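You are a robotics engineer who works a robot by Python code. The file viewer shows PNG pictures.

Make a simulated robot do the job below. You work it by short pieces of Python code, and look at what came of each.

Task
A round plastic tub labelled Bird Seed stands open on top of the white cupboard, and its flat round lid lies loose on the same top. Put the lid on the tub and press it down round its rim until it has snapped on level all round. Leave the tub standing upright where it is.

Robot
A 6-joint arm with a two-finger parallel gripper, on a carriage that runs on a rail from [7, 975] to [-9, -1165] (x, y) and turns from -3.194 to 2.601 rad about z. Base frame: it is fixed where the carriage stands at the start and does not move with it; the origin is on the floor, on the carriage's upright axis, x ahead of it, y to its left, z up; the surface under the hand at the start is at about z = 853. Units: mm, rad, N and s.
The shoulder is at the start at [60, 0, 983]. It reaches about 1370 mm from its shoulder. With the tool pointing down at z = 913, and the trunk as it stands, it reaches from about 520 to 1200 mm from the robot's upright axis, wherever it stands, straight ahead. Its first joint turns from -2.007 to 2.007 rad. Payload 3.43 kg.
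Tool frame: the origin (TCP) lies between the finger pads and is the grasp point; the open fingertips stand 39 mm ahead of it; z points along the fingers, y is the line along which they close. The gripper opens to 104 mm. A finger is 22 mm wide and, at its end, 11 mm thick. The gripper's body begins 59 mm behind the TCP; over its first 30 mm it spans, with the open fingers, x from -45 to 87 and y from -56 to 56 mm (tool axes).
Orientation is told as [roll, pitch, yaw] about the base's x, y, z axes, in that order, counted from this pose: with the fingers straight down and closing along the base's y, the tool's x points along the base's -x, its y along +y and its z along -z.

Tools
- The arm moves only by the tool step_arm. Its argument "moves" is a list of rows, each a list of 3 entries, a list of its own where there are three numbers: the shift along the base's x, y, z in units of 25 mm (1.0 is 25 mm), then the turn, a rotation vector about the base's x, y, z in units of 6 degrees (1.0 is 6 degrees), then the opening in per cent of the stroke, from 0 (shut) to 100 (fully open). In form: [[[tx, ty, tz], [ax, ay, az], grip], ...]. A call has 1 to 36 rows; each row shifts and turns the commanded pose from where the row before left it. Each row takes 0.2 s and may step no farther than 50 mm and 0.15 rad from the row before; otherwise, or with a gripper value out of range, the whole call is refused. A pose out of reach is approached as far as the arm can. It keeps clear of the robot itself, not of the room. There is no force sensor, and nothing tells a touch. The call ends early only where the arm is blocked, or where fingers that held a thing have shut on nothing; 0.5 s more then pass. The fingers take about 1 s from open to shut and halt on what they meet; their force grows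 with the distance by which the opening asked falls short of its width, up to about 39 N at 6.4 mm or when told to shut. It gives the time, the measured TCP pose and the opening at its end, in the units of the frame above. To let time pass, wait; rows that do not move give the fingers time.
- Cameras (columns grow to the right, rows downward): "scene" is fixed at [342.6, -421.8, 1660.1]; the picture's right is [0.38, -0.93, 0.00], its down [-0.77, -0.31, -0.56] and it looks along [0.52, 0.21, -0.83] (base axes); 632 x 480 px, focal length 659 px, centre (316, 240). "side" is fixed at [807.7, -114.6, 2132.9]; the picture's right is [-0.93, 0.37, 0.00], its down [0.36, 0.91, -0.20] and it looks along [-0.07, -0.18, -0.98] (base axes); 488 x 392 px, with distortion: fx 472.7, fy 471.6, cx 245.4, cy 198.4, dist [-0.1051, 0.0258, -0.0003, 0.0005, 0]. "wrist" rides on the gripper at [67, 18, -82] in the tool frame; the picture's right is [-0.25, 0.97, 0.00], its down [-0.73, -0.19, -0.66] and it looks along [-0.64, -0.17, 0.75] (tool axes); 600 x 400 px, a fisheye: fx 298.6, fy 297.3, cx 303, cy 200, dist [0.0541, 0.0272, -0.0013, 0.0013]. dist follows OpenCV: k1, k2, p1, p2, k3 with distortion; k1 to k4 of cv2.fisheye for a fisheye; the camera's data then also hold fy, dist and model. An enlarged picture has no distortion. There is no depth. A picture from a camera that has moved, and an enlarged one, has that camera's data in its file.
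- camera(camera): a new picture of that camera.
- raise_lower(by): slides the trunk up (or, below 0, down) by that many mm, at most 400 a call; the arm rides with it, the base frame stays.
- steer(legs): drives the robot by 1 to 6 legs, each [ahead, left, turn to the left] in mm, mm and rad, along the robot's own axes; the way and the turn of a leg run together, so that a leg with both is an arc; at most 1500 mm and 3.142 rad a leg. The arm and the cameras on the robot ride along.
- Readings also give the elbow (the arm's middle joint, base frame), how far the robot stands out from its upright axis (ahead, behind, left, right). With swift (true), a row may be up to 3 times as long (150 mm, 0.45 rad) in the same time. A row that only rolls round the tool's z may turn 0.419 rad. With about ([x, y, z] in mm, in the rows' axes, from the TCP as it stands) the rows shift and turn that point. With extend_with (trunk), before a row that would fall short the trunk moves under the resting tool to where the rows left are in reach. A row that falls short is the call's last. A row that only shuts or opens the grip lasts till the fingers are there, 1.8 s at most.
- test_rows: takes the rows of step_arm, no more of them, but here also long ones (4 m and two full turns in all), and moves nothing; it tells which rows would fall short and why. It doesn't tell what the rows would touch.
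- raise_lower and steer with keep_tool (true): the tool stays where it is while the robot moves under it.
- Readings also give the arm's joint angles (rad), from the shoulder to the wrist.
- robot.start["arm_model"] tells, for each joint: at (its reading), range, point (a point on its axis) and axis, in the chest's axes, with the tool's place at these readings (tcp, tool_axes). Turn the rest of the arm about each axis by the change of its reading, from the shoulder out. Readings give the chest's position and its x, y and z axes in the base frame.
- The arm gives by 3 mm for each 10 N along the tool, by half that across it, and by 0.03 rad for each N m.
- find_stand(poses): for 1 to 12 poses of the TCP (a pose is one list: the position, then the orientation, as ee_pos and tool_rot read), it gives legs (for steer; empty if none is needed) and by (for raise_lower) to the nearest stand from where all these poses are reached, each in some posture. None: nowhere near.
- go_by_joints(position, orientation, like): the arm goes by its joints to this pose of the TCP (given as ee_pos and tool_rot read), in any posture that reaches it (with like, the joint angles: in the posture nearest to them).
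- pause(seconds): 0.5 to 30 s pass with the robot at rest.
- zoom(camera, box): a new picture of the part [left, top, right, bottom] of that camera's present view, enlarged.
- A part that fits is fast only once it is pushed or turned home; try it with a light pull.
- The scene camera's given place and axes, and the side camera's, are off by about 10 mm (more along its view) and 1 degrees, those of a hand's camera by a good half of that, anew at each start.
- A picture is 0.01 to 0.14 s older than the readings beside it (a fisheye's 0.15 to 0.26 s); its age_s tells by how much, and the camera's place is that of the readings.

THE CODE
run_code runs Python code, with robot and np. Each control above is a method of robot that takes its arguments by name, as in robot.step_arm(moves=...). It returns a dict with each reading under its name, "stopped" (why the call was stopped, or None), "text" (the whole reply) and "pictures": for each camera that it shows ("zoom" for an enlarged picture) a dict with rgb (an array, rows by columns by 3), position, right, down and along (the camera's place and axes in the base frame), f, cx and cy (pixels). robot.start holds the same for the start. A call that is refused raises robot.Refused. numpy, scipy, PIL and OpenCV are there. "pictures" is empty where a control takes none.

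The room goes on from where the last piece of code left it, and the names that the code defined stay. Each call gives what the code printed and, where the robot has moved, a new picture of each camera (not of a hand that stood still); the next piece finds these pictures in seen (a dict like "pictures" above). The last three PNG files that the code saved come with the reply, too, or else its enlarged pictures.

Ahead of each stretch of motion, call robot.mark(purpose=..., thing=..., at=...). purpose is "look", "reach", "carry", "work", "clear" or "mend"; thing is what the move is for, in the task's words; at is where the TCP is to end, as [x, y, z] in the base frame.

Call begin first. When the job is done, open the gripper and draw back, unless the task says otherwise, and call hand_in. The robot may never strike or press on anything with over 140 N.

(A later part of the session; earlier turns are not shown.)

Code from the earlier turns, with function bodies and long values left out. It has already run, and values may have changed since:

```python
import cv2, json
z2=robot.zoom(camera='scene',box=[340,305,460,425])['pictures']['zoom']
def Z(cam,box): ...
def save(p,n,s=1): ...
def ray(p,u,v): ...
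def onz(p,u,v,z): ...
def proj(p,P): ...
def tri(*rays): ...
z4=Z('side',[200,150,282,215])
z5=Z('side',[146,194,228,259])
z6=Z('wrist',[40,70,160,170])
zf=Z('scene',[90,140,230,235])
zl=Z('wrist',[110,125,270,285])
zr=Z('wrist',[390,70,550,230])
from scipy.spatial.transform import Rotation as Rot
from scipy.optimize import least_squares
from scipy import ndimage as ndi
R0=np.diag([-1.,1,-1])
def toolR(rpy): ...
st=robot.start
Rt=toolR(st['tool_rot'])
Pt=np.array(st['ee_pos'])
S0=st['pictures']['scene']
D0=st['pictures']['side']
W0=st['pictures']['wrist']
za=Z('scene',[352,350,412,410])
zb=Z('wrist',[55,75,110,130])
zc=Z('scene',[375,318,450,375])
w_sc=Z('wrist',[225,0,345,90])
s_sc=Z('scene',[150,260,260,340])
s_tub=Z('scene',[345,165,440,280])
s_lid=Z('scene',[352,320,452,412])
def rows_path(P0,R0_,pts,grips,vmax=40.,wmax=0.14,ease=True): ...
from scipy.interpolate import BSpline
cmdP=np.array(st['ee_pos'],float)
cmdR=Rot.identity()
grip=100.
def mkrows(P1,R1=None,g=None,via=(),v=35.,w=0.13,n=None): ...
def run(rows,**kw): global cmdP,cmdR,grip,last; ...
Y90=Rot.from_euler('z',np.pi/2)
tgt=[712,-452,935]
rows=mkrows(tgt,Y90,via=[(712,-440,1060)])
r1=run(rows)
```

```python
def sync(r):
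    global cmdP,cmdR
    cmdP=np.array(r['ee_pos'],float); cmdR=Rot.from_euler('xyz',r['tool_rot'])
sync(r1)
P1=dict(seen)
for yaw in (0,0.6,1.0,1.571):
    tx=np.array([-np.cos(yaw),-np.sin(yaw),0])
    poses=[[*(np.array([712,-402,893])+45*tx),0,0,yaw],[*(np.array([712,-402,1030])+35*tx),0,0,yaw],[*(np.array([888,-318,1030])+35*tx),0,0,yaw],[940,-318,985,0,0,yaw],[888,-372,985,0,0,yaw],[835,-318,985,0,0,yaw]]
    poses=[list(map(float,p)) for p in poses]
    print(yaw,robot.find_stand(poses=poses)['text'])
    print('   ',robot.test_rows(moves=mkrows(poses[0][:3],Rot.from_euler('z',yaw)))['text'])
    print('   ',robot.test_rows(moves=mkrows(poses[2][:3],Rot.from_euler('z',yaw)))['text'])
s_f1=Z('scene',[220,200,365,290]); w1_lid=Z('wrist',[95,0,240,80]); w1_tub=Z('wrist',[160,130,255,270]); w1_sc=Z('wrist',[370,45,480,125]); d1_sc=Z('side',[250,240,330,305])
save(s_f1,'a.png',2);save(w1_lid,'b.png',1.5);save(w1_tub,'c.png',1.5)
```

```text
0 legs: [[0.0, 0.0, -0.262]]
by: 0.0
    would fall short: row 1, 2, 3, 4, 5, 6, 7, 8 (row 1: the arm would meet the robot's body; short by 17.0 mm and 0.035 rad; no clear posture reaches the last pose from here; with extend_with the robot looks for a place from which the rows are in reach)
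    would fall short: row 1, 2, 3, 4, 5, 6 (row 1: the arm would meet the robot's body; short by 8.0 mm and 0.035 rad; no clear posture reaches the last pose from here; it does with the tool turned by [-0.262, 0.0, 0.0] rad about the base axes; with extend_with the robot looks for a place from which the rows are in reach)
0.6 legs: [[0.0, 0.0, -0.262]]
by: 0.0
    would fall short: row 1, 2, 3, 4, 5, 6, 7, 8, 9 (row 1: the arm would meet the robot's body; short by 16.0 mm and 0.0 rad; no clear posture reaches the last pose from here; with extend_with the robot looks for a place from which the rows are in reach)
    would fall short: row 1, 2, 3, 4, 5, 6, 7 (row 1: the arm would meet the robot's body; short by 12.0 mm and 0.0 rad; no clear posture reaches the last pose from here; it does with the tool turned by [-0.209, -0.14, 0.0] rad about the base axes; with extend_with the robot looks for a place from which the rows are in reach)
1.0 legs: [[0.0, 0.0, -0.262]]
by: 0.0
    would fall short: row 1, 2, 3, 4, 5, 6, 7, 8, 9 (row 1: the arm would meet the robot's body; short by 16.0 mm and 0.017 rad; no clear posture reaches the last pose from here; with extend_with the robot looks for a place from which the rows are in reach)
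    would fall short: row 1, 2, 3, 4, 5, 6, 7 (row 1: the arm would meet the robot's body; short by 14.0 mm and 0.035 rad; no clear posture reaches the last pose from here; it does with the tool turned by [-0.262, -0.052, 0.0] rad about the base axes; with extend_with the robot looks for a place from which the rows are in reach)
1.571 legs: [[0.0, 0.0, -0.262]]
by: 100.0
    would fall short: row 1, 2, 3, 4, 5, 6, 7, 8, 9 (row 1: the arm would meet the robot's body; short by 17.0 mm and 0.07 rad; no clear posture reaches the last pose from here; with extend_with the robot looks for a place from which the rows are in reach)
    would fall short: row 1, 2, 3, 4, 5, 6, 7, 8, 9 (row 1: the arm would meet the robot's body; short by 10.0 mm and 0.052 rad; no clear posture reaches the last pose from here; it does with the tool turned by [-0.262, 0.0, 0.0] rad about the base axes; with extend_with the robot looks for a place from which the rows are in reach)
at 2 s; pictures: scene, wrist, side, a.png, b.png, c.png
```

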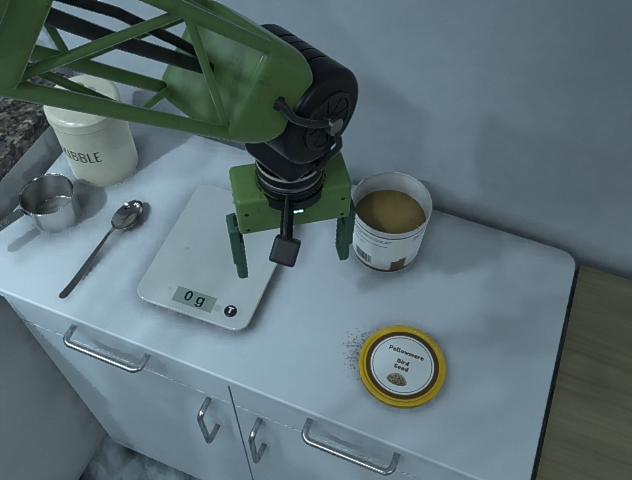

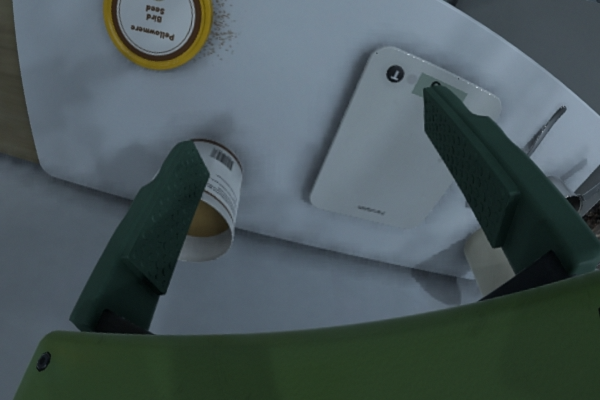

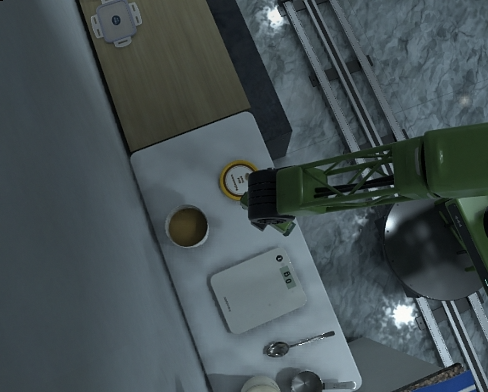

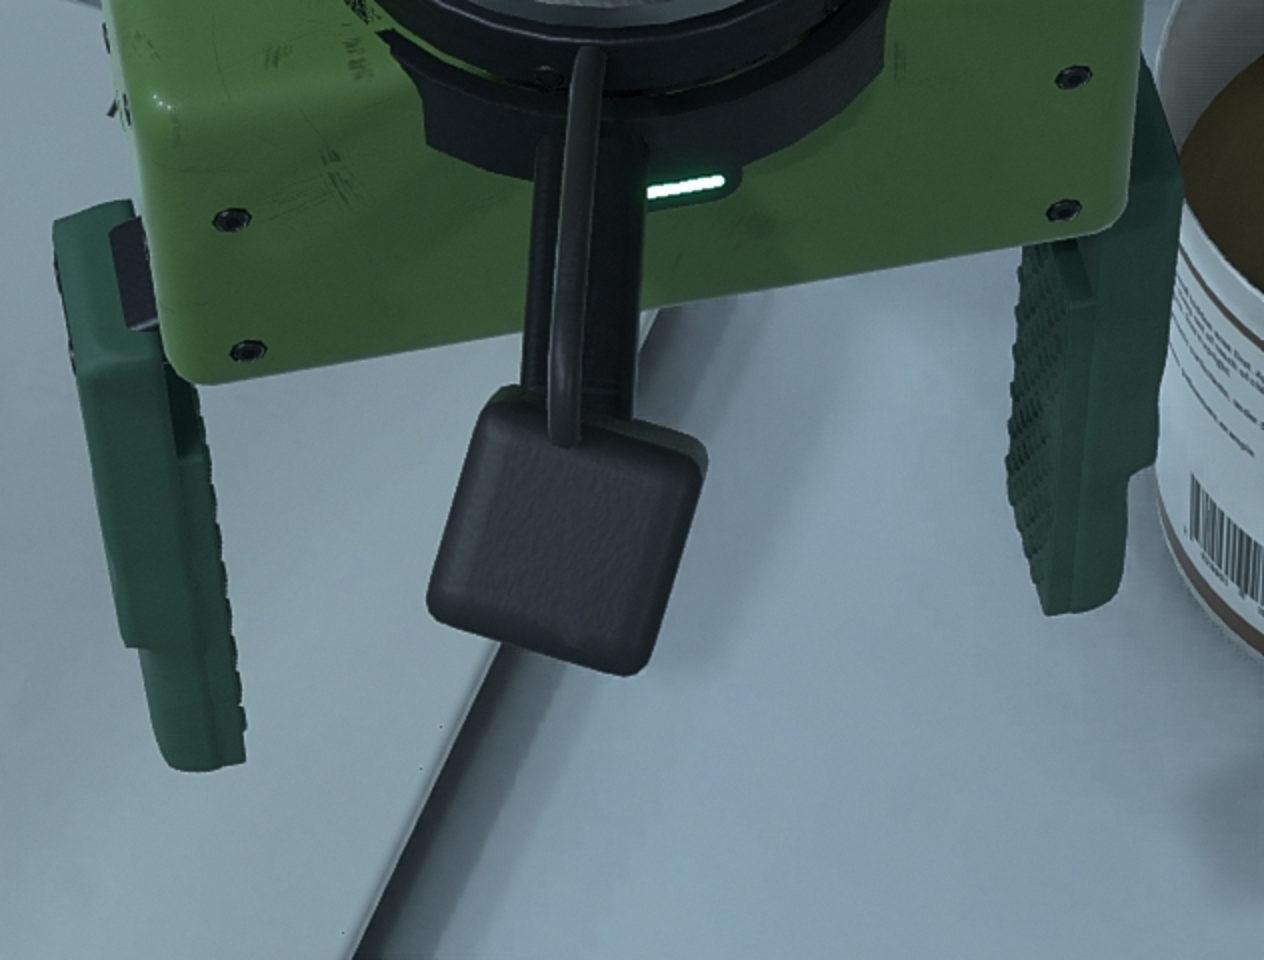

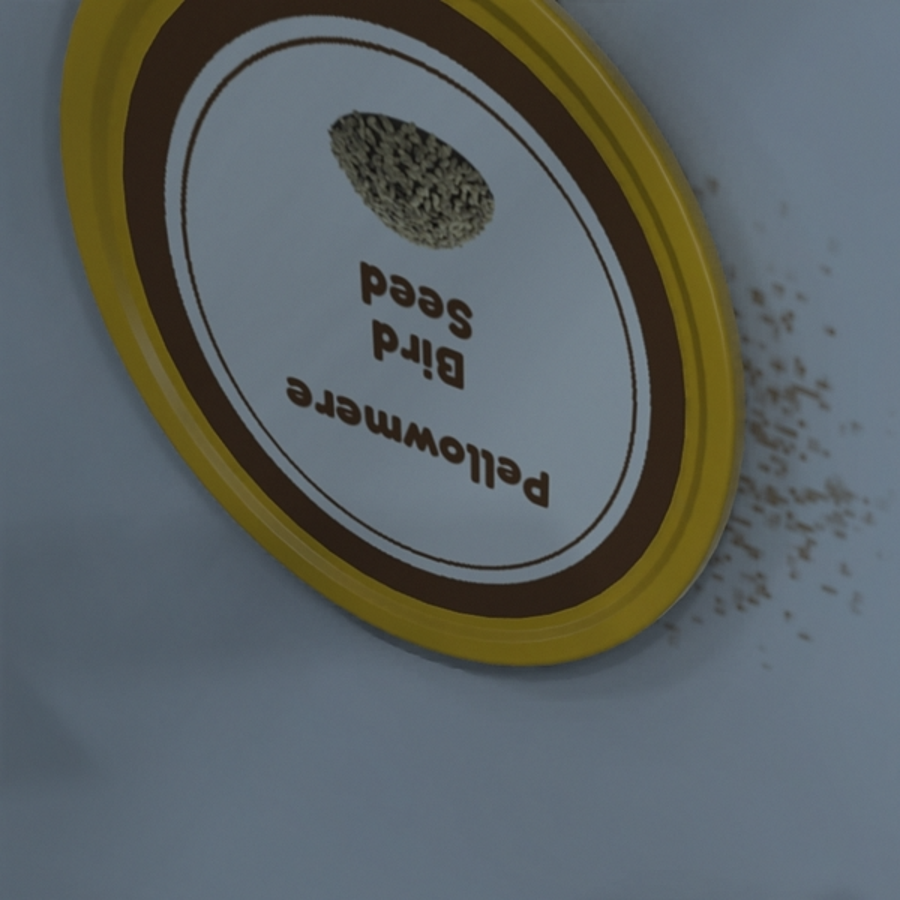

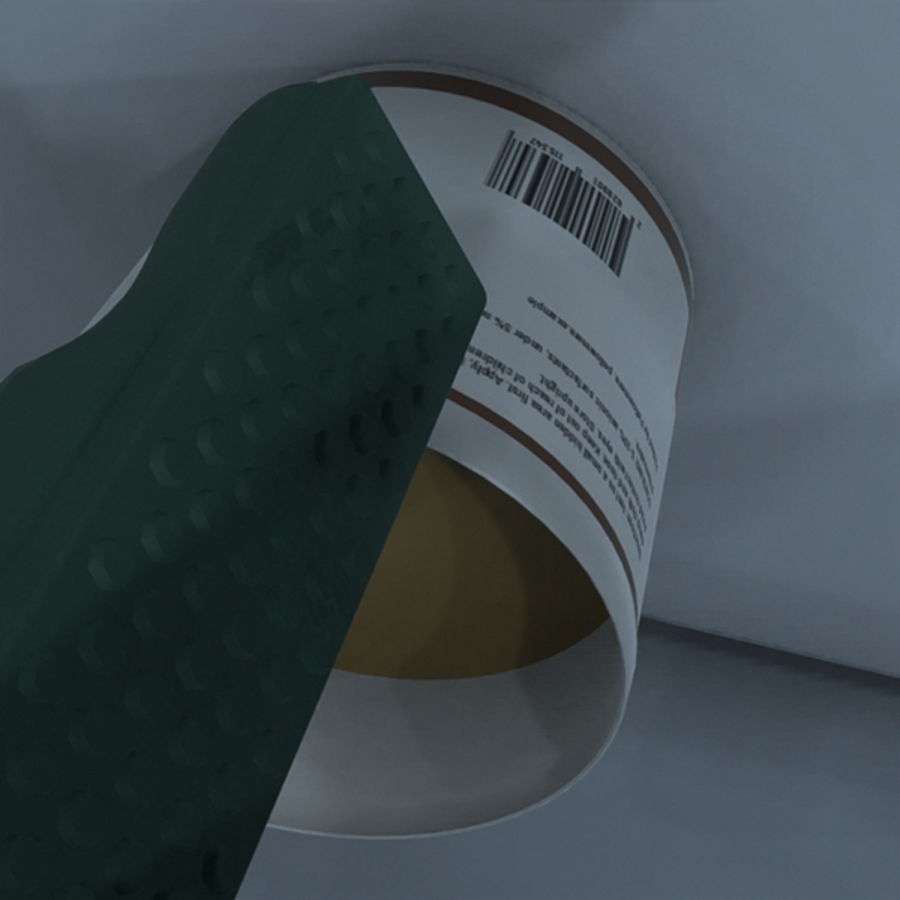

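```python
robot.mark(purpose='reach',thing='lid',at=tgt)
r2=robot.steer(legs=[[0,0,-0.30]])
print(r2['text']); sync(r2)
rows=mkrows(tgt,Y90,via=[(700,-452,1040)])
tr=robot.test_rows(moves=rows); print(len(rows),{k:v for k,v in tr.items()})
```

```text
t: 3.1
ee_pos: [600.3, -450.2, 1079.7]
tool_rot: [0.002, -0.004, 0.29]
grip_width: 103.9
joint angles: [0.372, 0.442, 0.0, 1.916, 0.005, 0.784, -0.969]
elbow: [323.4, -228.6, 1586.5]
trunk travel left (down, up): [-598.0, 392.0]
robot x, y, heading: [0.9, -2.1, -0.303]
stands out: [778.0, 478.0, 1192.0, 1375.0]
chest position: [-0.9, 0.2, 983.5]
chest axes: [[0.9549, -0.2968, 0.0], [0.2968, 0.9549, 0.0], [0.0, 0.0, 1.0]]
11 {'stopped': None, 'text': 'every row is in reach', 'every row is in reach': '', 'pictures': {}}
at 3 s; pictures: scene, wrist, side
```

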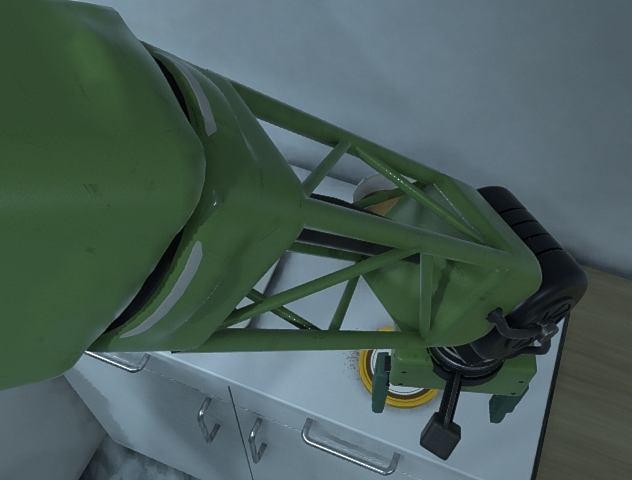

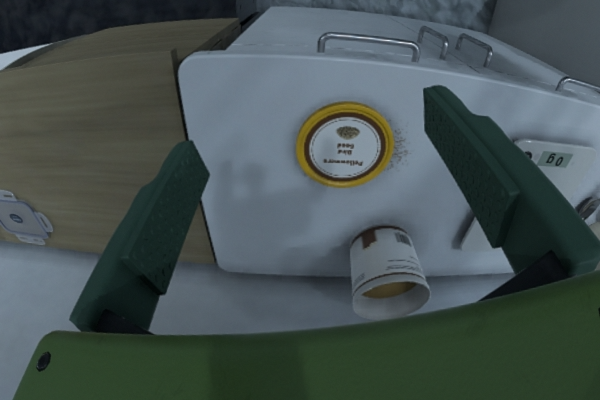

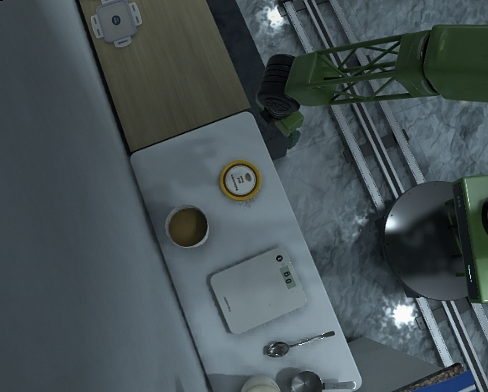

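```python
P2=dict(seen)
w2_lid=Z('wrist',[290,90,402,200]); w2_tub=Z('wrist',[338,220,442,326]); w2_sc=Z('wrist',[505,130,590,185])
s_f2=Z('scene',[365,340,540,430]); d2_sc=Z('side',[250,240,330,305]); d2_f=Z('side',[245,90,325,160])
save(w2_lid,'a.png',1.5);save(w2_tub,'b.png',1.5);save(s_f2,'c.png',2)
```

```text
at 3 s; pictures: a.png, b.png, c.png
```

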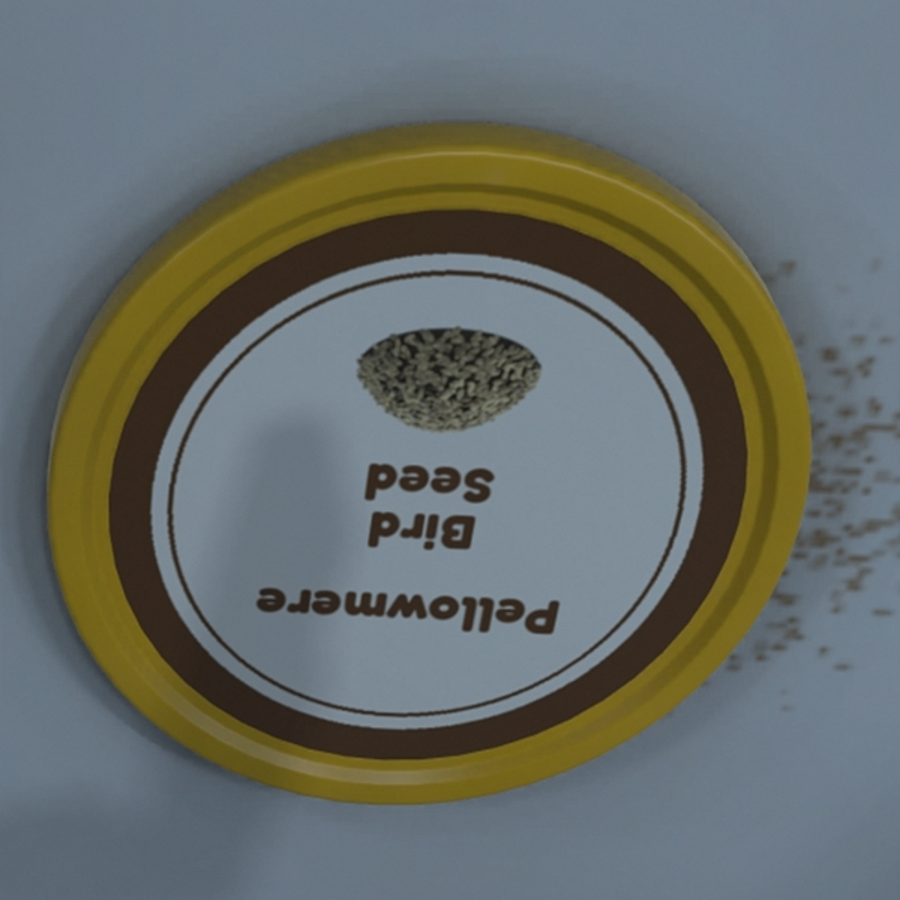

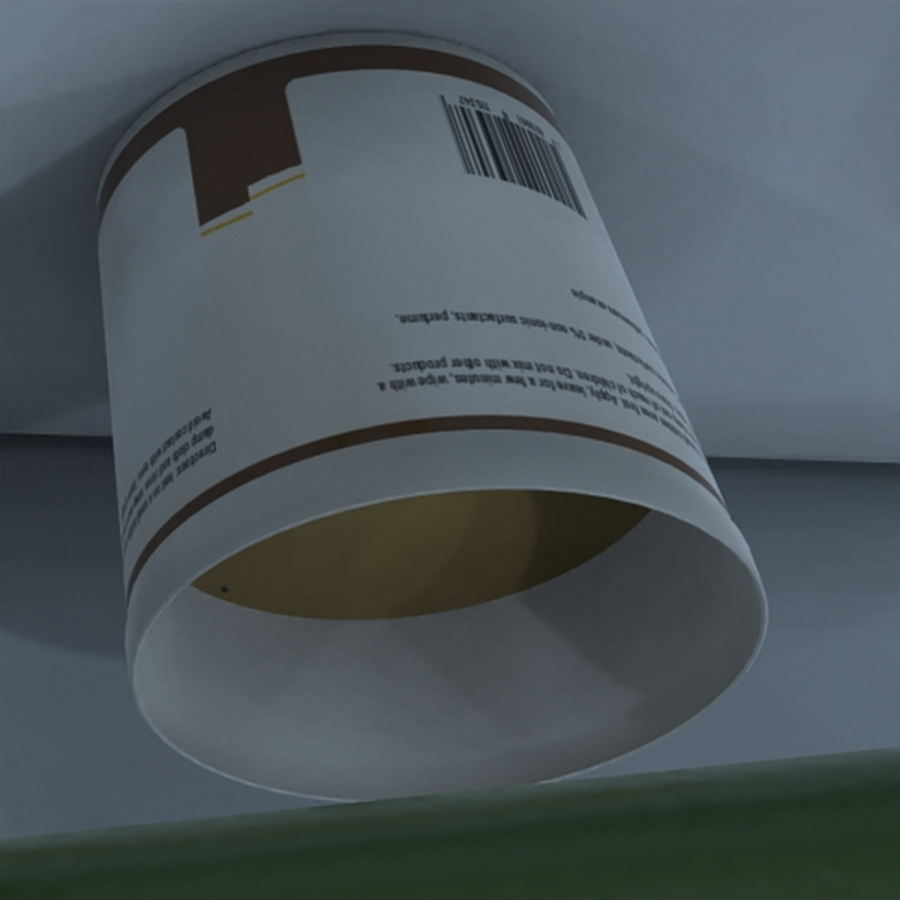

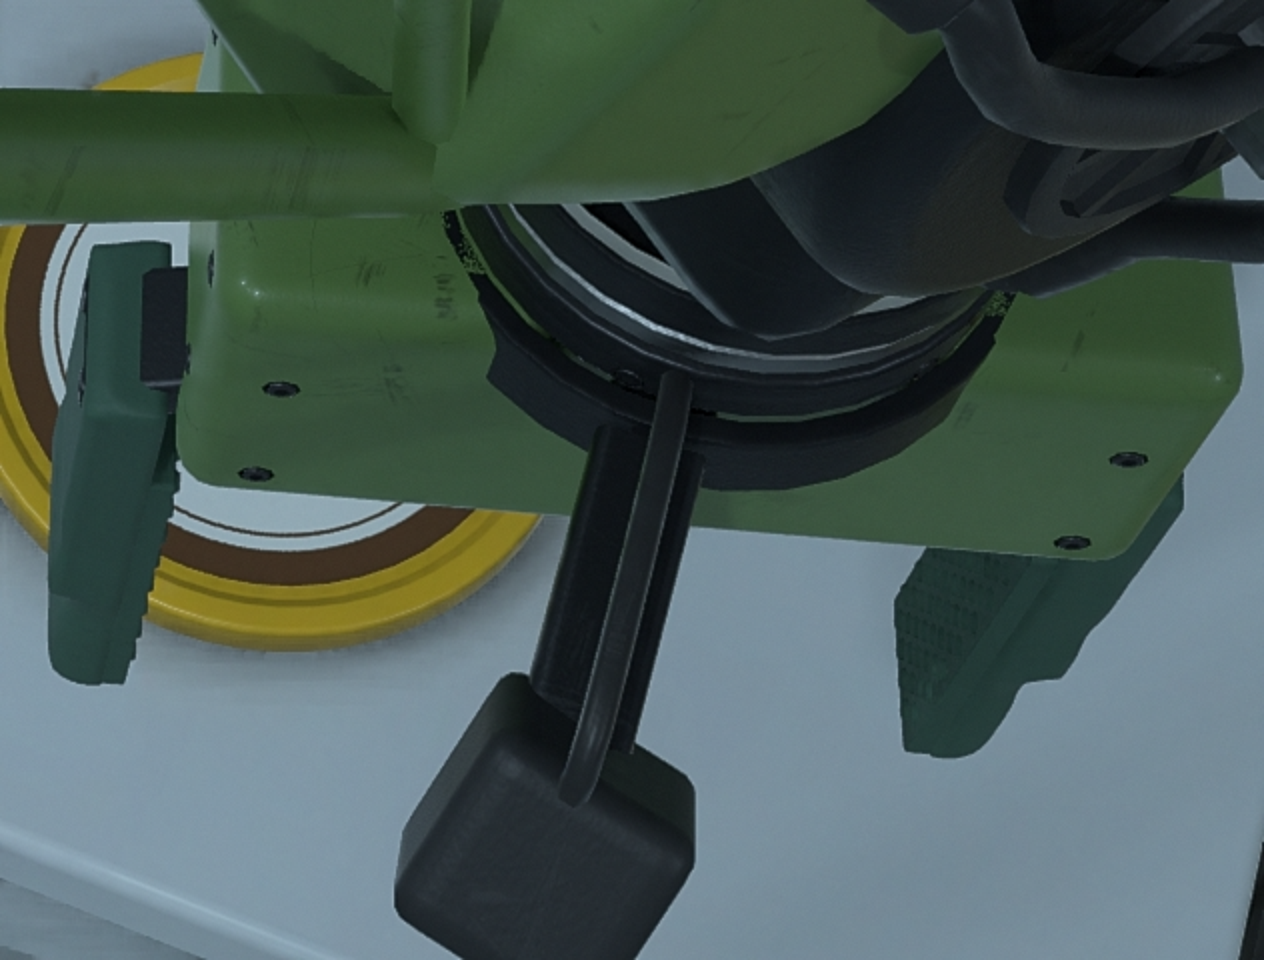

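```python
save(w2_sc,'a.png',1.5);save(d2_sc,'b.png',2);save(w1_sc,'c.png',1.5)
```

```text
at 3 s; pictures: a.png, b.png, c.png
```

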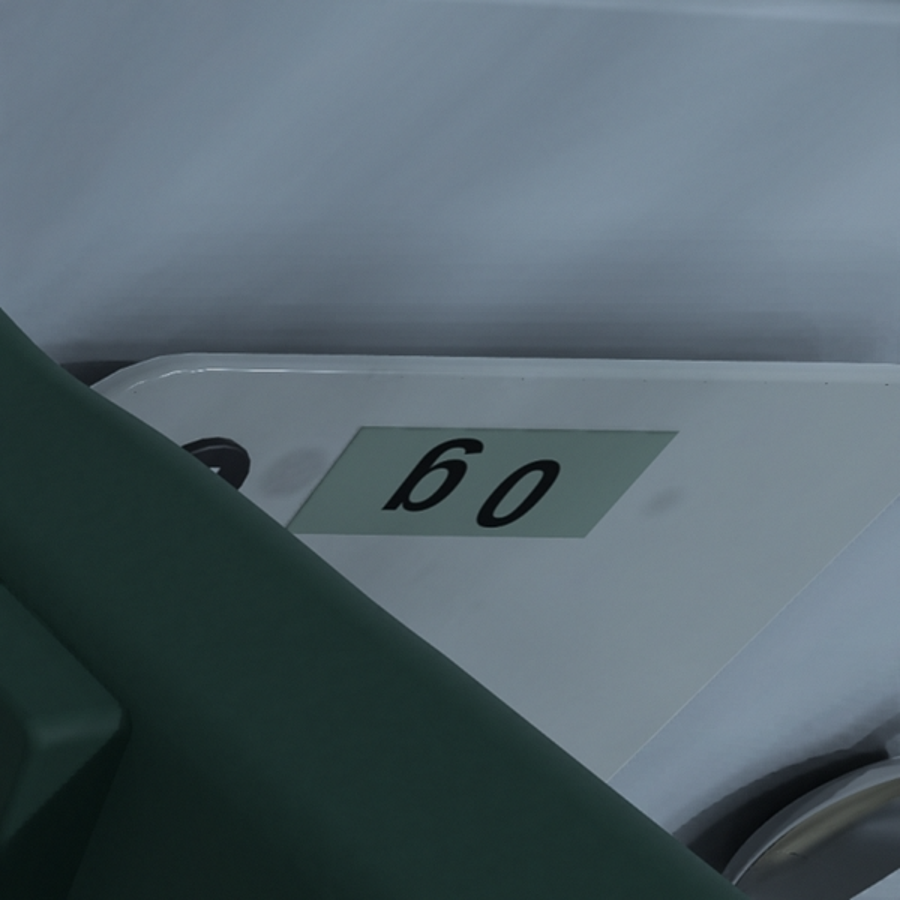

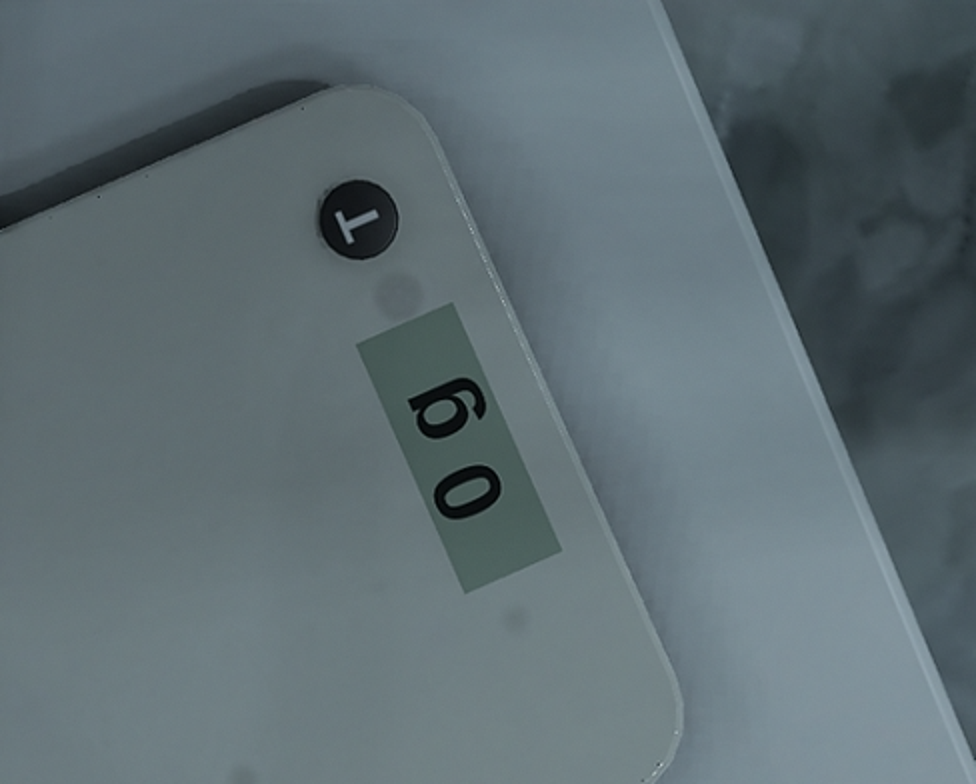

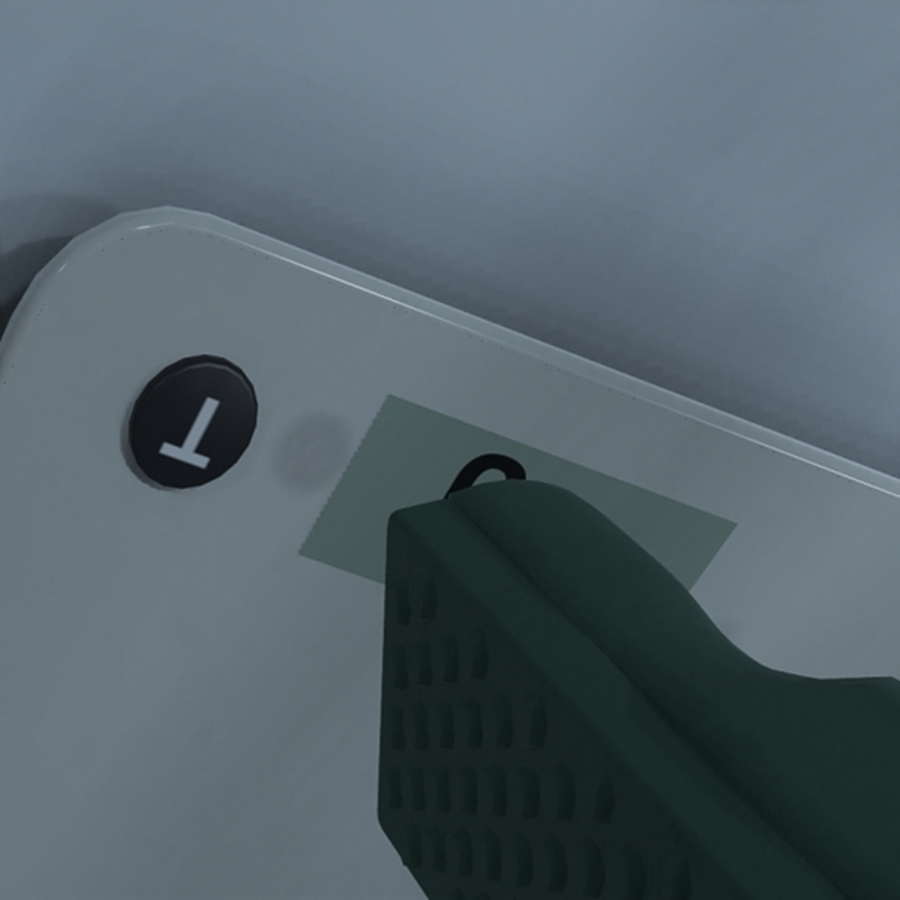

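```python
poses={0:st,1:r1,2:r2}
OBS=[]  # (cam,pose,pic,name,uv)
def add(cam,k,p,s,**pts):
    for n,uv in pts.items(): OBS.append((cam,k,p,n,np.array(uv,float)/s))
add('scene',0,s_sc,2,A=(332,317),B=(778,465),C=(694,629),D=(242,477))
add('wrist',0,w_sc,1.5,A=(780,463),B=(392,583),C=(336,408),D=(744,274))
add('wrist',1,w1_sc,1.5,B=(298,553),C=(389,394),D=(738,524))
add('wrist',2,w2_sc,1.5,A=(584,538),C=(360,427),D=(680,432))
add('side',2,d2_sc,2,A=(465,594),B=(356,345),C=(454,302),D=(563,551))
add('scene',0,s_tub,2,seed=(820,306),e1=(621,813),e2=(745,768),e3=(685,799),bc=(454,763))
add('wrist',2,w2_tub,1.5,seed=(224,589),e1=(302,164),e2=(200,227),e3=(249,185),bc=(466,173))
add('side',0,z5,2,seed=(287,367))
add('wrist',0,zl,1.5,seed=(472,698))
add('wrist',1,w1_tub,1.5,bc=(485,183))
# pad corners: f<x sign><y sign>
add('wrist',0,zl,1.5,fpm=(502,118),fmm=(607,299))
add('wrist',0,zr,1.5,fpp=(161,232),fmp=(155,426))
add('scene',0,zf,2,fpp=(276,581),fmp=(362,461),fpm=(1015,830))
add('scene',1,s_f1,2,fpp=(247,763),fpm=(1045,616))
add('scene',2,s_f2,2,fpp=(125,684),fpm=(904,752),fmm=(894,598))
add('scene',0,zf,2,t3=(738,168),t4=(778,322))
add('scene',1,s_f1,2,t1=(232,220),t2=(248,351),t3=(1073,77),t4=(1063,211))
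add('scene',2,s_f2,2,t1=(280,389),t2=(255,474),t3=(1128,460),t4=(1072,542))
def samp(im,uv): return ndi.map_coordinates(im,[uv[...,1]-.5,uv[...,0]-.5],order=1,mode='nearest')
def label_edge(p):
    b=ndi.gaussian_filter(p['rgb'][...,2].astype(float),0.7)
    thr=0.5*(np.percentile(b,10)+np.percentile(b,75))
    lab,n=ndi.label(b>thr); border=set(np.r_[lab[0],lab[-1],lab[:,0],lab[:,-1]])
    best=None
    for i in range(1,n+1):
        if i in border: continue
        m=lab==i
        if m.sum()<200: continue
        m=ndi.binary_fill_holes(m)
        if best is None or m.sum()>best.sum(): best=m
    c=max(cv2.findContours(best.astype(np.uint8),cv2.RETR_EXTERNAL,cv2.CHAIN_APPROX_NONE)[0],key=len)[:,0].astype(np.float32)
    (x,y),(a,b_),an=cv2.fitEllipse(c); t=np.linspace(0,2*np.pi,16,endpoint=False); an=np.radians(an)
    e=np.stack([(a/2+.45)*np.cos(t),(b_/2+.45)*np.sin(t)],1)@np.array([[np.cos(an),np.sin(an)],[-np.sin(an),np.cos(an)]])+[x+.5,y+.5]
    return e
CIR=[(c,k,p,'lab',label_edge(p)) for c,k,p in [('scene',0,s_lid),('side',0,z4),('wrist',0,z6),('wrist',1,w1_lid),('wrist',2,w2_lid)]]
CIR+=[('scene',0,s_tub,'rim',np.array([(610,57),(760,87),(880,160),(945,255),(962,335),(935,435),(850,523),(750,565),(650,577),(520,558),(400,493),(322,400),(297,310),(320,208),(400,117),(500,71)])/2),
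('side',0,z5,'rim',np.array([(490,130),(232,385),(736,375),(480,630),(664,203),(307,203),(308,558),(662,556)])/2),
('wrist',2,w2_tub,'rim',np.array([(505,488),(650,508),(740,560),(766,612),(720,692),(600,767),(310,798),(200,767),(133,675),(190,583),(340,512)])/1.5),
('wrist',1,w1_tub,'rim',np.array([(430,446),(540,520),(610,617),(626,690),(580,778),(400,836),(280,827)])/1.5)]
def corr(p,dc,tp=None,dt=None):
    q=dict(p); Rc=np.stack([p['right'],p['down'],p['along']],1); U,_,Vt=np.linalg.svd(Rc); Rc=U@Vt
    pos=p['position']+Rc@dc[:3]; Rc=Rc@Rot.from_rotvec(dc[3:]).as_matrix()
    if tp is not None:
        Q=Rot.from_rotvec(dt[3:]).as_matrix(); pos=tp+Q@(pos-tp)+dt[:3]; Rc=Q@Rc
    q['position']=pos; q['right'],q['down'],q['along']=Rc.T
    return q
def circ(c,r,n=360):
    t=np.linspace(0,2*np.pi,n,endpoint=False); return np.array(c)+r*np.stack([np.cos(t),np.sin(t),0*t],1)
def cdist(q,c,r,uv,Rm=np.eye(3)):
    # Sampson distance (px) to the image of a circle, pinhole
    K=np.array([[q['f'],0,q['cx']],[0,q['f'],q['cy']],[0,0,1]]); Rc=np.stack([q['right'],q['down'],q['along']])
    H=K@Rc@np.stack([Rm[:,0]*r,Rm[:,1]*r,np.array(c)-q['position']],1); Hi=np.linalg.inv(H)
    Cn=Hi.T@np.diag([1,1,-1.])@Hi; x=np.c_[uv,np.ones(len(uv))]; g=x@Cn
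    return (g*x).sum(1)/(2*np.linalg.norm(g[:,:2],axis=1))
V={'scene':np.zeros(6),'side':np.zeros(6),'wrist':np.zeros(6),'pad':np.array([11,52.3,39.]),'lab':np.array([710,-402,861,41.]),'rim':np.array([885,-318,955,54.])}
def cam_of(V,c,k,p):
    return corr(p,V[c],np.array(poses[k]['ee_pos']),V['p%d'%k]) if c=='wrist' else corr(p,V[c])
def tool_of(V,k):
    d=V['p%d'%k]; return np.array(poses[k]['ee_pos'])+d[:3],Rot.from_rotvec(d[3:]).as_matrix()@toolR(poses[k]['tool_rot'])
def solve(verbose=True):
    global V
    for k in poses: V.setdefault('p%d'%k,np.zeros(6))
    for c,k,p,n,uv in OBS:
        if n[0]=='f' or n in V: continue
        V[n]=np.array([30.,45 if n in('t1','t2') else -45,-80]) if n[0]=='t' else tri(*[ray(p,*uv) for c,k,p,m,uv in OBS if m==n])[0]
    keys=list(V); idx=np.cumsum([0]+[len(V[k]) for k in keys])
    un=lambda x:{k:x[idx[i]:idx[i+1]] for i,k in enumerate(keys)}
    def res(x,show=False):
        W=un(x); o=[]
        for c,k,p,n,uv in OBS:
            if n[0] in 'ft':
                P,Rm=tool_of(W,k); X=P+Rm@(W[n] if n[0]=='t' else W['pad']*[1 if n[1]=='p' else -1,1 if n[2]=='p' else -1,1])
            else: X=W[n]
            e=proj(cam_of(W,c,k,p),X)[0]-uv; o.append(e/0.7)
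            if show and np.abs(e).max()>1: print(c,k,n,e.round(1))
        for c,k,p,n,uv in CIR:
            e=cdist(cam_of(W,c,k,p),W[n][:3],W[n][3],uv); o.append(e/(0.6 if n=='lab' else 1.))
            if show: print(c,k,n,'rms',np.sqrt((e**2).mean()).round(2))
        for c,s,a in(('scene',10,.017),('side',10,.017),('wrist',5,.01)): o+= [W[c][:3]/s,W[c][3:]/a]
        for k in poses: o+=[W['p%d'%k][:3]/0.4,W['p%d'%k][3:]/0.002]
        o.append((W['pad']-[11,52.3,39])/[.5,.3,.4])
        return np.concatenate(o)
    s=least_squares(res,np.concatenate([V[k] for k in keys]),x_scale='jac',loss='soft_l1',f_scale=2)
    V=un(s.x); sd=un(np.sqrt(np.diag(np.linalg.pinv(s.jac.T@s.jac))))
    if verbose:
        res(s.x,True)
        for k in keys:
            if k in('scene','side','wrist','lab','rim') or k[0]=='p': print(k,V[k].round(4 if len(V[k])==6 else 2),'+-',sd[k].round(2)[:4])
np.set_printoptions(suppress=True,linewidth=160)
solve()
```

```text
wrist 1 D [-2.7  0.1]
scene 0 seed [0.2 1.2]
scene 0 e3 [-1.2  0.3]
scene 0 bc [0.5 1.5]
wrist 2 seed [0.1 1.1]
scene 1 fpp [-5.1 -5.5]
scene 1 fpm [-4.9  1.1]
scene 2 fpp [-0.1  1.1]
scene 2 fpm [0.5 1.2]
scene 2 fmm [0.4 1.5]
scene 1 t4 [-1.1 -0. ]
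scene 0 lab rms 0.59
side 0 lab rms 0.09
wrist 0 lab rms 0.15
wrist 1 lab rms 0.86
wrist 2 lab rms 0.51
scene 0 rim rms 1.39
side 0 rim rms 0.97
wrist 2 rim rms 1.39
wrist 1 rim rms 2.21
scene [ -2.0796   4.9349 -11.343    0.0169   0.0109   0.0009] +- [1.16 1.25 1.28 0.  ]
side [-3.9885 -3.4304 -8.6183 -0.0078 -0.0029  0.0006] +- [4.91 3.09 2.1  0.  ]
wrist [-1.1083  2.2537  7.2808 -0.0031 -0.0046 -0.0102] +- [0.29 0.39 0.44 0.  ]
pad [10.81 52.54 39.01] +- [0.06 0.12 0.4 ]
lab [ 717.79 -400.67  862.1    41.81] +- [0.47 0.44 0.76 0.08]
rim [ 894.39 -319.43  961.48   53.82] +- [0.62 0.47 0.75 0.12]
p0 [ 0.005  -0.504  -0.5047 -0.0015 -0.0018  0.0035] +- [0.33 0.46 0.4  0.  ]
p1 [ 0.0364  0.9626  0.0231  0.008   0.0015 -0.0078] +- [0.26 0.34 0.31 0.  ]
p2 [-0.0308 -0.1861  0.4341 -0.0018  0.0022  0.0007] +- [0.34 0.39 0.38 0.  ]
at 3 s; pictures: none, as the robot has not moved
```

```python
def Rcam(p):
    U,_,Vt=np.linalg.svd(np.stack([p['right'],p['down'],p['along']],1)); return U@Vt
Rtc=Rt.T@Rcam(W0); Ptc=Rt.T@(W0['position']-Pt)
def pose_from(p):
    Rm=Rcam(p)@Rtc.T; return {'ee_pos':p['position']-Rm@Ptc,'tool_rot':Rot.from_matrix(Rm@R0).as_euler('xyz')}
for p in (z6,w_sc,w1_lid,w1_tub,w1_sc,w2_lid,w2_tub,w2_sc):
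    q=pose_from(p); print(q['ee_pos'].round(1),q['tool_rot'].round(4))
poses[1]=pose_from(w1_lid); poses[2]=pose_from(w2_lid)
solve()
def yellow(p):
    im=p['rgb'].astype(float); return ndi.gaussian_filter((im[...,0]+im[...,1])/2-im[...,2],0.7)
def outline(q,c,z):
    y=yellow(q); out=[]
    for a in np.radians(np.arange(0,360,15)):
        rr=np.arange(53,68,0.05); P=np.c_[c[0]+rr*np.cos(a),c[1]+rr*np.sin(a),0*rr+z]; v=samp(y,proj(q,P))
        i=np.argmax(v<(v[:20].mean()*0.8+v[-20:].mean())/2); out.append(rr[i])
    return np.array(out)
for c,k,p in [('scene',0,s_lid),('side',0,z4),('wrist',0,z6),('wrist',2,w2_lid)]:
    q=cam_of(V,c,k,p); d=q['position']-V['lab'][:3]
    print(c,'az',np.degrees(np.arctan2(d[1],d[0])).round(),'slope',(np.hypot(*d[:2])/d[2]).round(3),outline(q,V['lab'],V['lab'][2]).round(1))
sc=cam_of(V,'scene',0,S0)
print([onz(sc,*q,853).round(0) for q in[(10,291),(230,378),(480,478),(560,250),(535,460),(215,141)]])
```

```text
[ 703.5  -96.8 1113. ] [ 0.001 -0.001  0.   ]
[ 703.5  -96.8 1113. ] [ 0.001 -0.001  0.   ]
[ 707.9 -253.  1080.5] [ 0.0037 -0.0053  0.5954]
[ 707.9 -253.  1080.5] [ 0.0037 -0.0053  0.5954]
[ 707.9 -253.  1080.5] [ 0.0037 -0.0053  0.5954]
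[ 600.9 -451.7 1081.5] [ 0.0044 -0.0026  0.2908]
[ 600.9 -451.7 1081.5] [ 0.0044 -0.0026  0.2908]
[ 600.9 -451.7 1081.5] [ 0.0044 -0.0026  0.2908]
wrist 1 D [-3.3  0.1]
wrist 2 D [ 1.5 -0.2]
scene 0 bc [0.6 1.3]
scene 1 fpp [-4.3 -6.2]
scene 1 fpm [-3.3  0.1]
scene 2 fpp [-0.1  1.2]
scene 2 fpm [2.1 1.9]
scene 2 fmm [2.1 1.8]
scene 1 t4 [-1.1  0.1]
scene 0 lab rms 0.49
side 0 lab rms 0.09
wrist 0 lab rms 0.12
wrist 1 lab rms 0.88
wrist 2 lab rms 0.69
scene 0 rim rms 1.15
side 0 rim rms 0.94
wrist 2 rim rms 1.49
wrist 1 rim rms 2.33
scene [  1.8405   2.504  -12.4065   0.0142   0.0065  -0.0006] +- [1.16 1.24 1.32 0.  ]
side [ -0.7182  -2.6846 -10.0754  -0.0071  -0.0055  -0.0005] +- [4.89 3.1  2.17 0.  ]
wrist [-1.1404  2.4469  6.8222 -0.0025 -0.0045 -0.0106] +- [0.3  0.38 0.45 0.  ]
pad [10.84 52.68 39.02] +- [0.06 0.13 0.4 ]
lab [ 717.95 -400.97  862.14   41.85] +- [0.49 0.45 0.79 0.09]
rim [ 894.35 -319.23  961.75   53.84] +- [0.65 0.48 0.77 0.13]
p0 [ 0.1749 -0.6273 -0.215  -0.0007 -0.0002  0.0052] +- [0.34 0.49 0.35 0.  ]
p1 [-0.0139  0.816  -0.1663  0.0084  0.001  -0.0062] +- [0.27 0.35 0.31 0.  ]
p2 [-0.1494 -0.0687  0.3808 -0.0038  0.0005  0.0014] +- [0.35 0.38 0.37 0.  ]
scene az -176.0 slope 0.476 [57.9 57.8 57.8 57.8 57.7 57.7 57.7 57.7 58.2 58.8 59.6 60.2 60.6 60.4 60.2 59.5 58.6 58.1 57.9 57.8 57.8 57.9 57.8 57.8]
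side az 72.0 slope 0.234 [57.9 57.9 58.  58.2 58.5 58.5 58.4 58.3 58.3 58.2 57.9 57.9 58.  57.9 57.9 58.  57.9 57.9 57.9 57.8 57.8 57.8 57.7 57.8]
wrist az 103.0 slope 0.994 [57.9 57.7 57.8 58.7 60.5 62.1 62.6 63.2 63.  62.1 60.8 59.  57.9 57.8 57.9 58.1 58.2 58.4 58.5 58.5 58.5 58.6 58.1 57.9]
wrist az -163.0 slope 0.632 [58.3 58.2 58.2 58.2 58.2 58.2 58.1 58.1 58.1 58.4 59.3 59.9 60.5 60.7 60.5 59.8 58.9 58.1 57.8 57.8 57.9 58.1 58.2 58.2]
[array([620., 154., 853.]), array([ 619., -196.,  853.]), array([ 616., -533.,  853.]), array([ 988., -564.,  853.]), array([ 662., -590.,  853.]), array([993.,  15., 853.])]
at 3 s; pictures: none, as the robot has not moved
```

```python
def go(rows,**kw):
    t=robot.test_rows(moves=rows)['text']
    if 'every row is in reach' not in t: raise RuntimeError(t)
    return run(rows,**kw)
tgt=[718,-443,920]
robot.mark(purpose='reach',thing='lid',at=tgt)
r3=go(mkrows(tgt,Y90,via=[(712,-446,1040)]))
w3_lid=Z('wrist',[170,30,430,290]); print(pose_from(w3_lid))
save(w3_lid,'a.png',1.5)
```

```text
t 5.7 cmd [ 718. -443.  920.] ee [717.5, -444.0, 921.3] [0.001, 0.0, 1.576] grip 103.9 stopped None
{'ee_pos': array([ 717.92276113, -444.55598342,  921.19759295]), 'tool_rot': array([ 0.00117353, -0.00101058,  1.57320596])}
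at 6 s; pictures: scene, wrist, side, a.png
```

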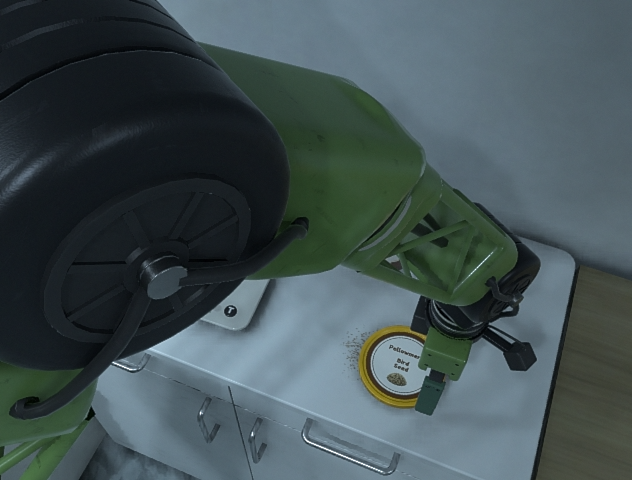

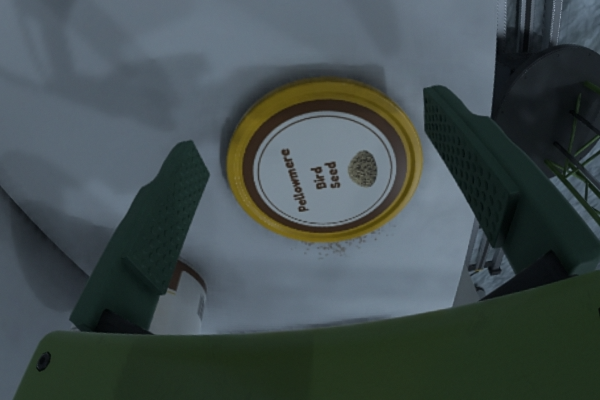

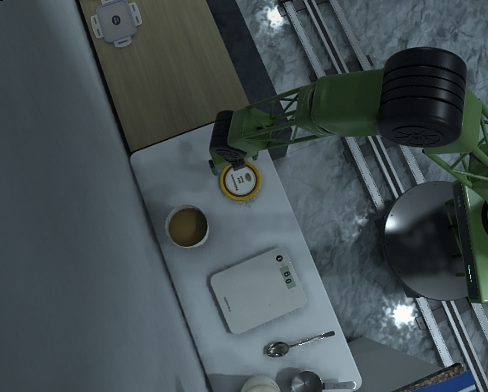

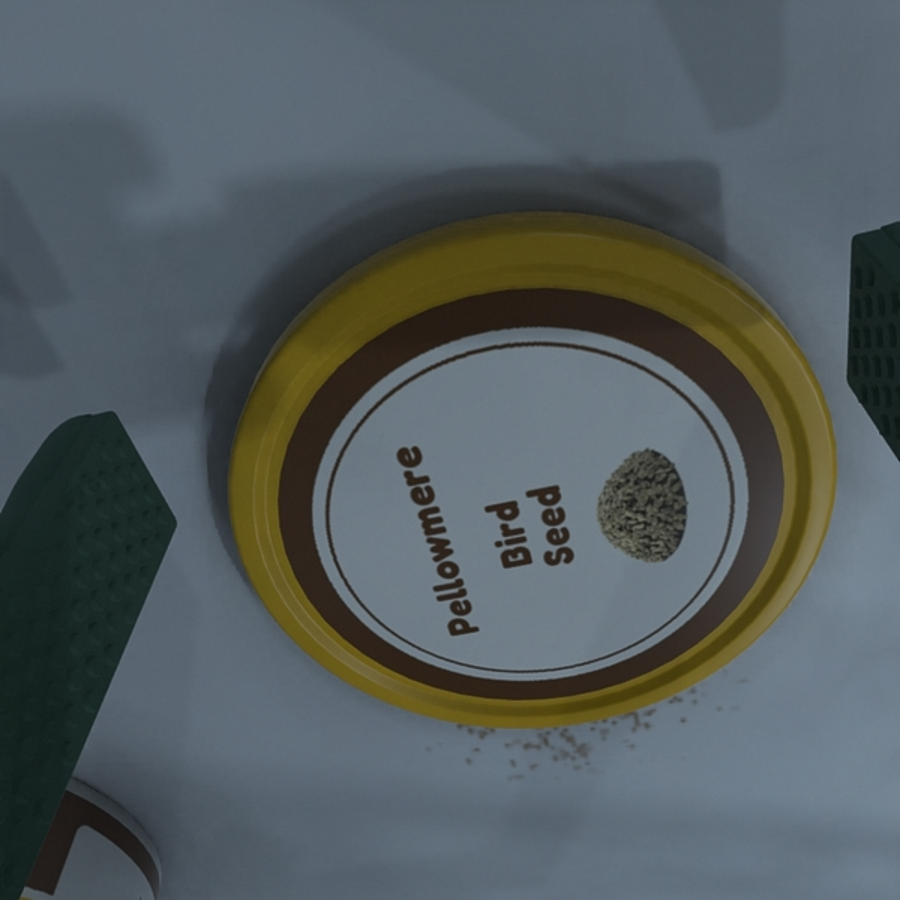

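```python
poses[3]=pose_from(w3_lid)
CIR.append(('wrist',3,w3_lid,'lab',label_edge(w3_lid)))
w3_sp=Z('wrist',[295,215,390,270]); w3_e=Z('wrist',[280,60,380,130]); s_f3=Z('scene',[385,290,500,420])
OBS[:]=[o for o in OBS if not(o[0]=='scene' and o[1]==1 and o[3][0]=='f')]
solve()
def rect(q,x0,x1,y0,y1,z,st=0.25):
    X,Y=np.meshgrid(np.arange(x0,x1,st),np.arange(y0,y1,st)); uv=proj(q,np.c_[X.ravel(),Y.ravel(),0*X.ravel()+z]).reshape(*X.shape,2)
    return np.stack([samp(q['rgb'][...,i].astype(float),uv) for i in range(3)],-1),X,Y
def hp(q,z):
    im,X,Y=rect(q,690,740,-341,-312,z); g=im[...,2]; g=ndi.gaussian_filter(g,1.5)-ndi.gaussian_filter(g,6)
    g=g[np.hypot(X-V['lab'][0],Y-V['lab'][1])>68]; return (g-g.mean())/g.std()
qa=cam_of(V,'wrist',3,w3_sp)
for c,k,p in [('wrist',0,z6),('wrist',1,w1_lid),('scene',0,z2),('side',0,z4)]:
    qb=cam_of(V,c,k,p); zs=np.arange(848,861,0.25); cc=[(hp(qa,z)*hp(qb,z)).mean() for z in zs]; print(c,k,zs[np.argmax(cc)],round(max(cc),2))
q=cam_of(V,'wrist',3,w3_lid); print(q['position'],outline(q,V['lab'],V['lab'][2]).round(1))
P,Rm=tool_of(V,3); print('lid in tool',Rm.T@(V['lab'][:3]-P))
save(w3_e,'a.png',1.5); save(s_f3,'b.png',2)
```

```text
wrist 1 D [-3.3 -0.2]
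wrist 2 D [ 1.7 -0. ]
scene 0 bc [0.6 1.2]
wrist 0 fpm [1.2 0.2]
scene 0 fmp [ 0.4 -1.2]
scene 0 fpm [-0.6 -1.1]
scene 2 fpp [-1.   0.4]
scene 2 fpm [1.1 1.2]
scene 2 fmm [1.2 1.3]
scene 1 t3 [-1.2  0.2]
scene 1 t4 [-2.1 -0.4]
scene 2 t3 [ 1.5 -0.6]
scene 2 t4 [1.2 0.2]
scene 0 lab rms 0.43
side 0 lab rms 0.09
wrist 0 lab rms 0.13
wrist 1 lab rms 0.72
wrist 2 lab rms 0.72
scene 0 rim rms 1.06
side 0 rim rms 0.95
wrist 2 rim rms 1.59
wrist 1 rim rms 2.04
wrist 3 lab rms 0.09
scene [  2.3825   2.9953 -13.9634   0.0143   0.0064  -0.0003] +- [1.23 1.21 1.31 0.  ]
side [ -1.1265  -2.38   -12.2232  -0.0065  -0.0053  -0.0001] +- [4.84 3.07 2.06 0.  ]
wrist [-1.0641  2.5183  6.6483 -0.0023 -0.0051 -0.011 ] +- [0.29 0.37 0.48 0.  ]
pad [10.84 52.75 39.02] +- [0.06 0.14 0.4 ]
lab [ 717.76 -401.75  861.43   41.95] +- [0.37 0.38 0.65 0.07]
rim [ 894.65 -319.84  961.22   53.98] +- [0.52 0.44 0.7  0.12]
p0 [ 0.2425 -0.6538 -0.4592 -0.0003  0.0003  0.0049] +- [0.34 0.49 0.39 0.  ]
p1 [-0.1256  0.8328 -0.3735  0.0076  0.0014 -0.007 ] +- [0.26 0.35 0.3  0.  ]
p2 [-0.6608 -0.6656  0.4974 -0.0042  0.001   0.0008] +- [0.39 0.42 0.36 0.  ]
p3 [ 0.4803  0.5457  0.3047  0.0014 -0.001  -0.0004] +- [0.36 0.41 0.36 0.  ]
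wrist 0 854.25 0.85
wrist 1 854.75 0.87
scene 0 854.5 0.9
side 0 854.25 0.83
[ 703.06953325 -505.95113389 1000.35285256] [57.9 58.1 58.2 58.4 58.5 58.5 58.5 58.5 58.4 58.3 58.1 58.  58.  57.8 57.9 58.6 59.6 60.1 59.8 59.1 58.3 57.8 57.7 57.8]
lid in tool [-42.11864603   0.54782043  60.16855075]
at 6 s; pictures: a.png, b.png
```

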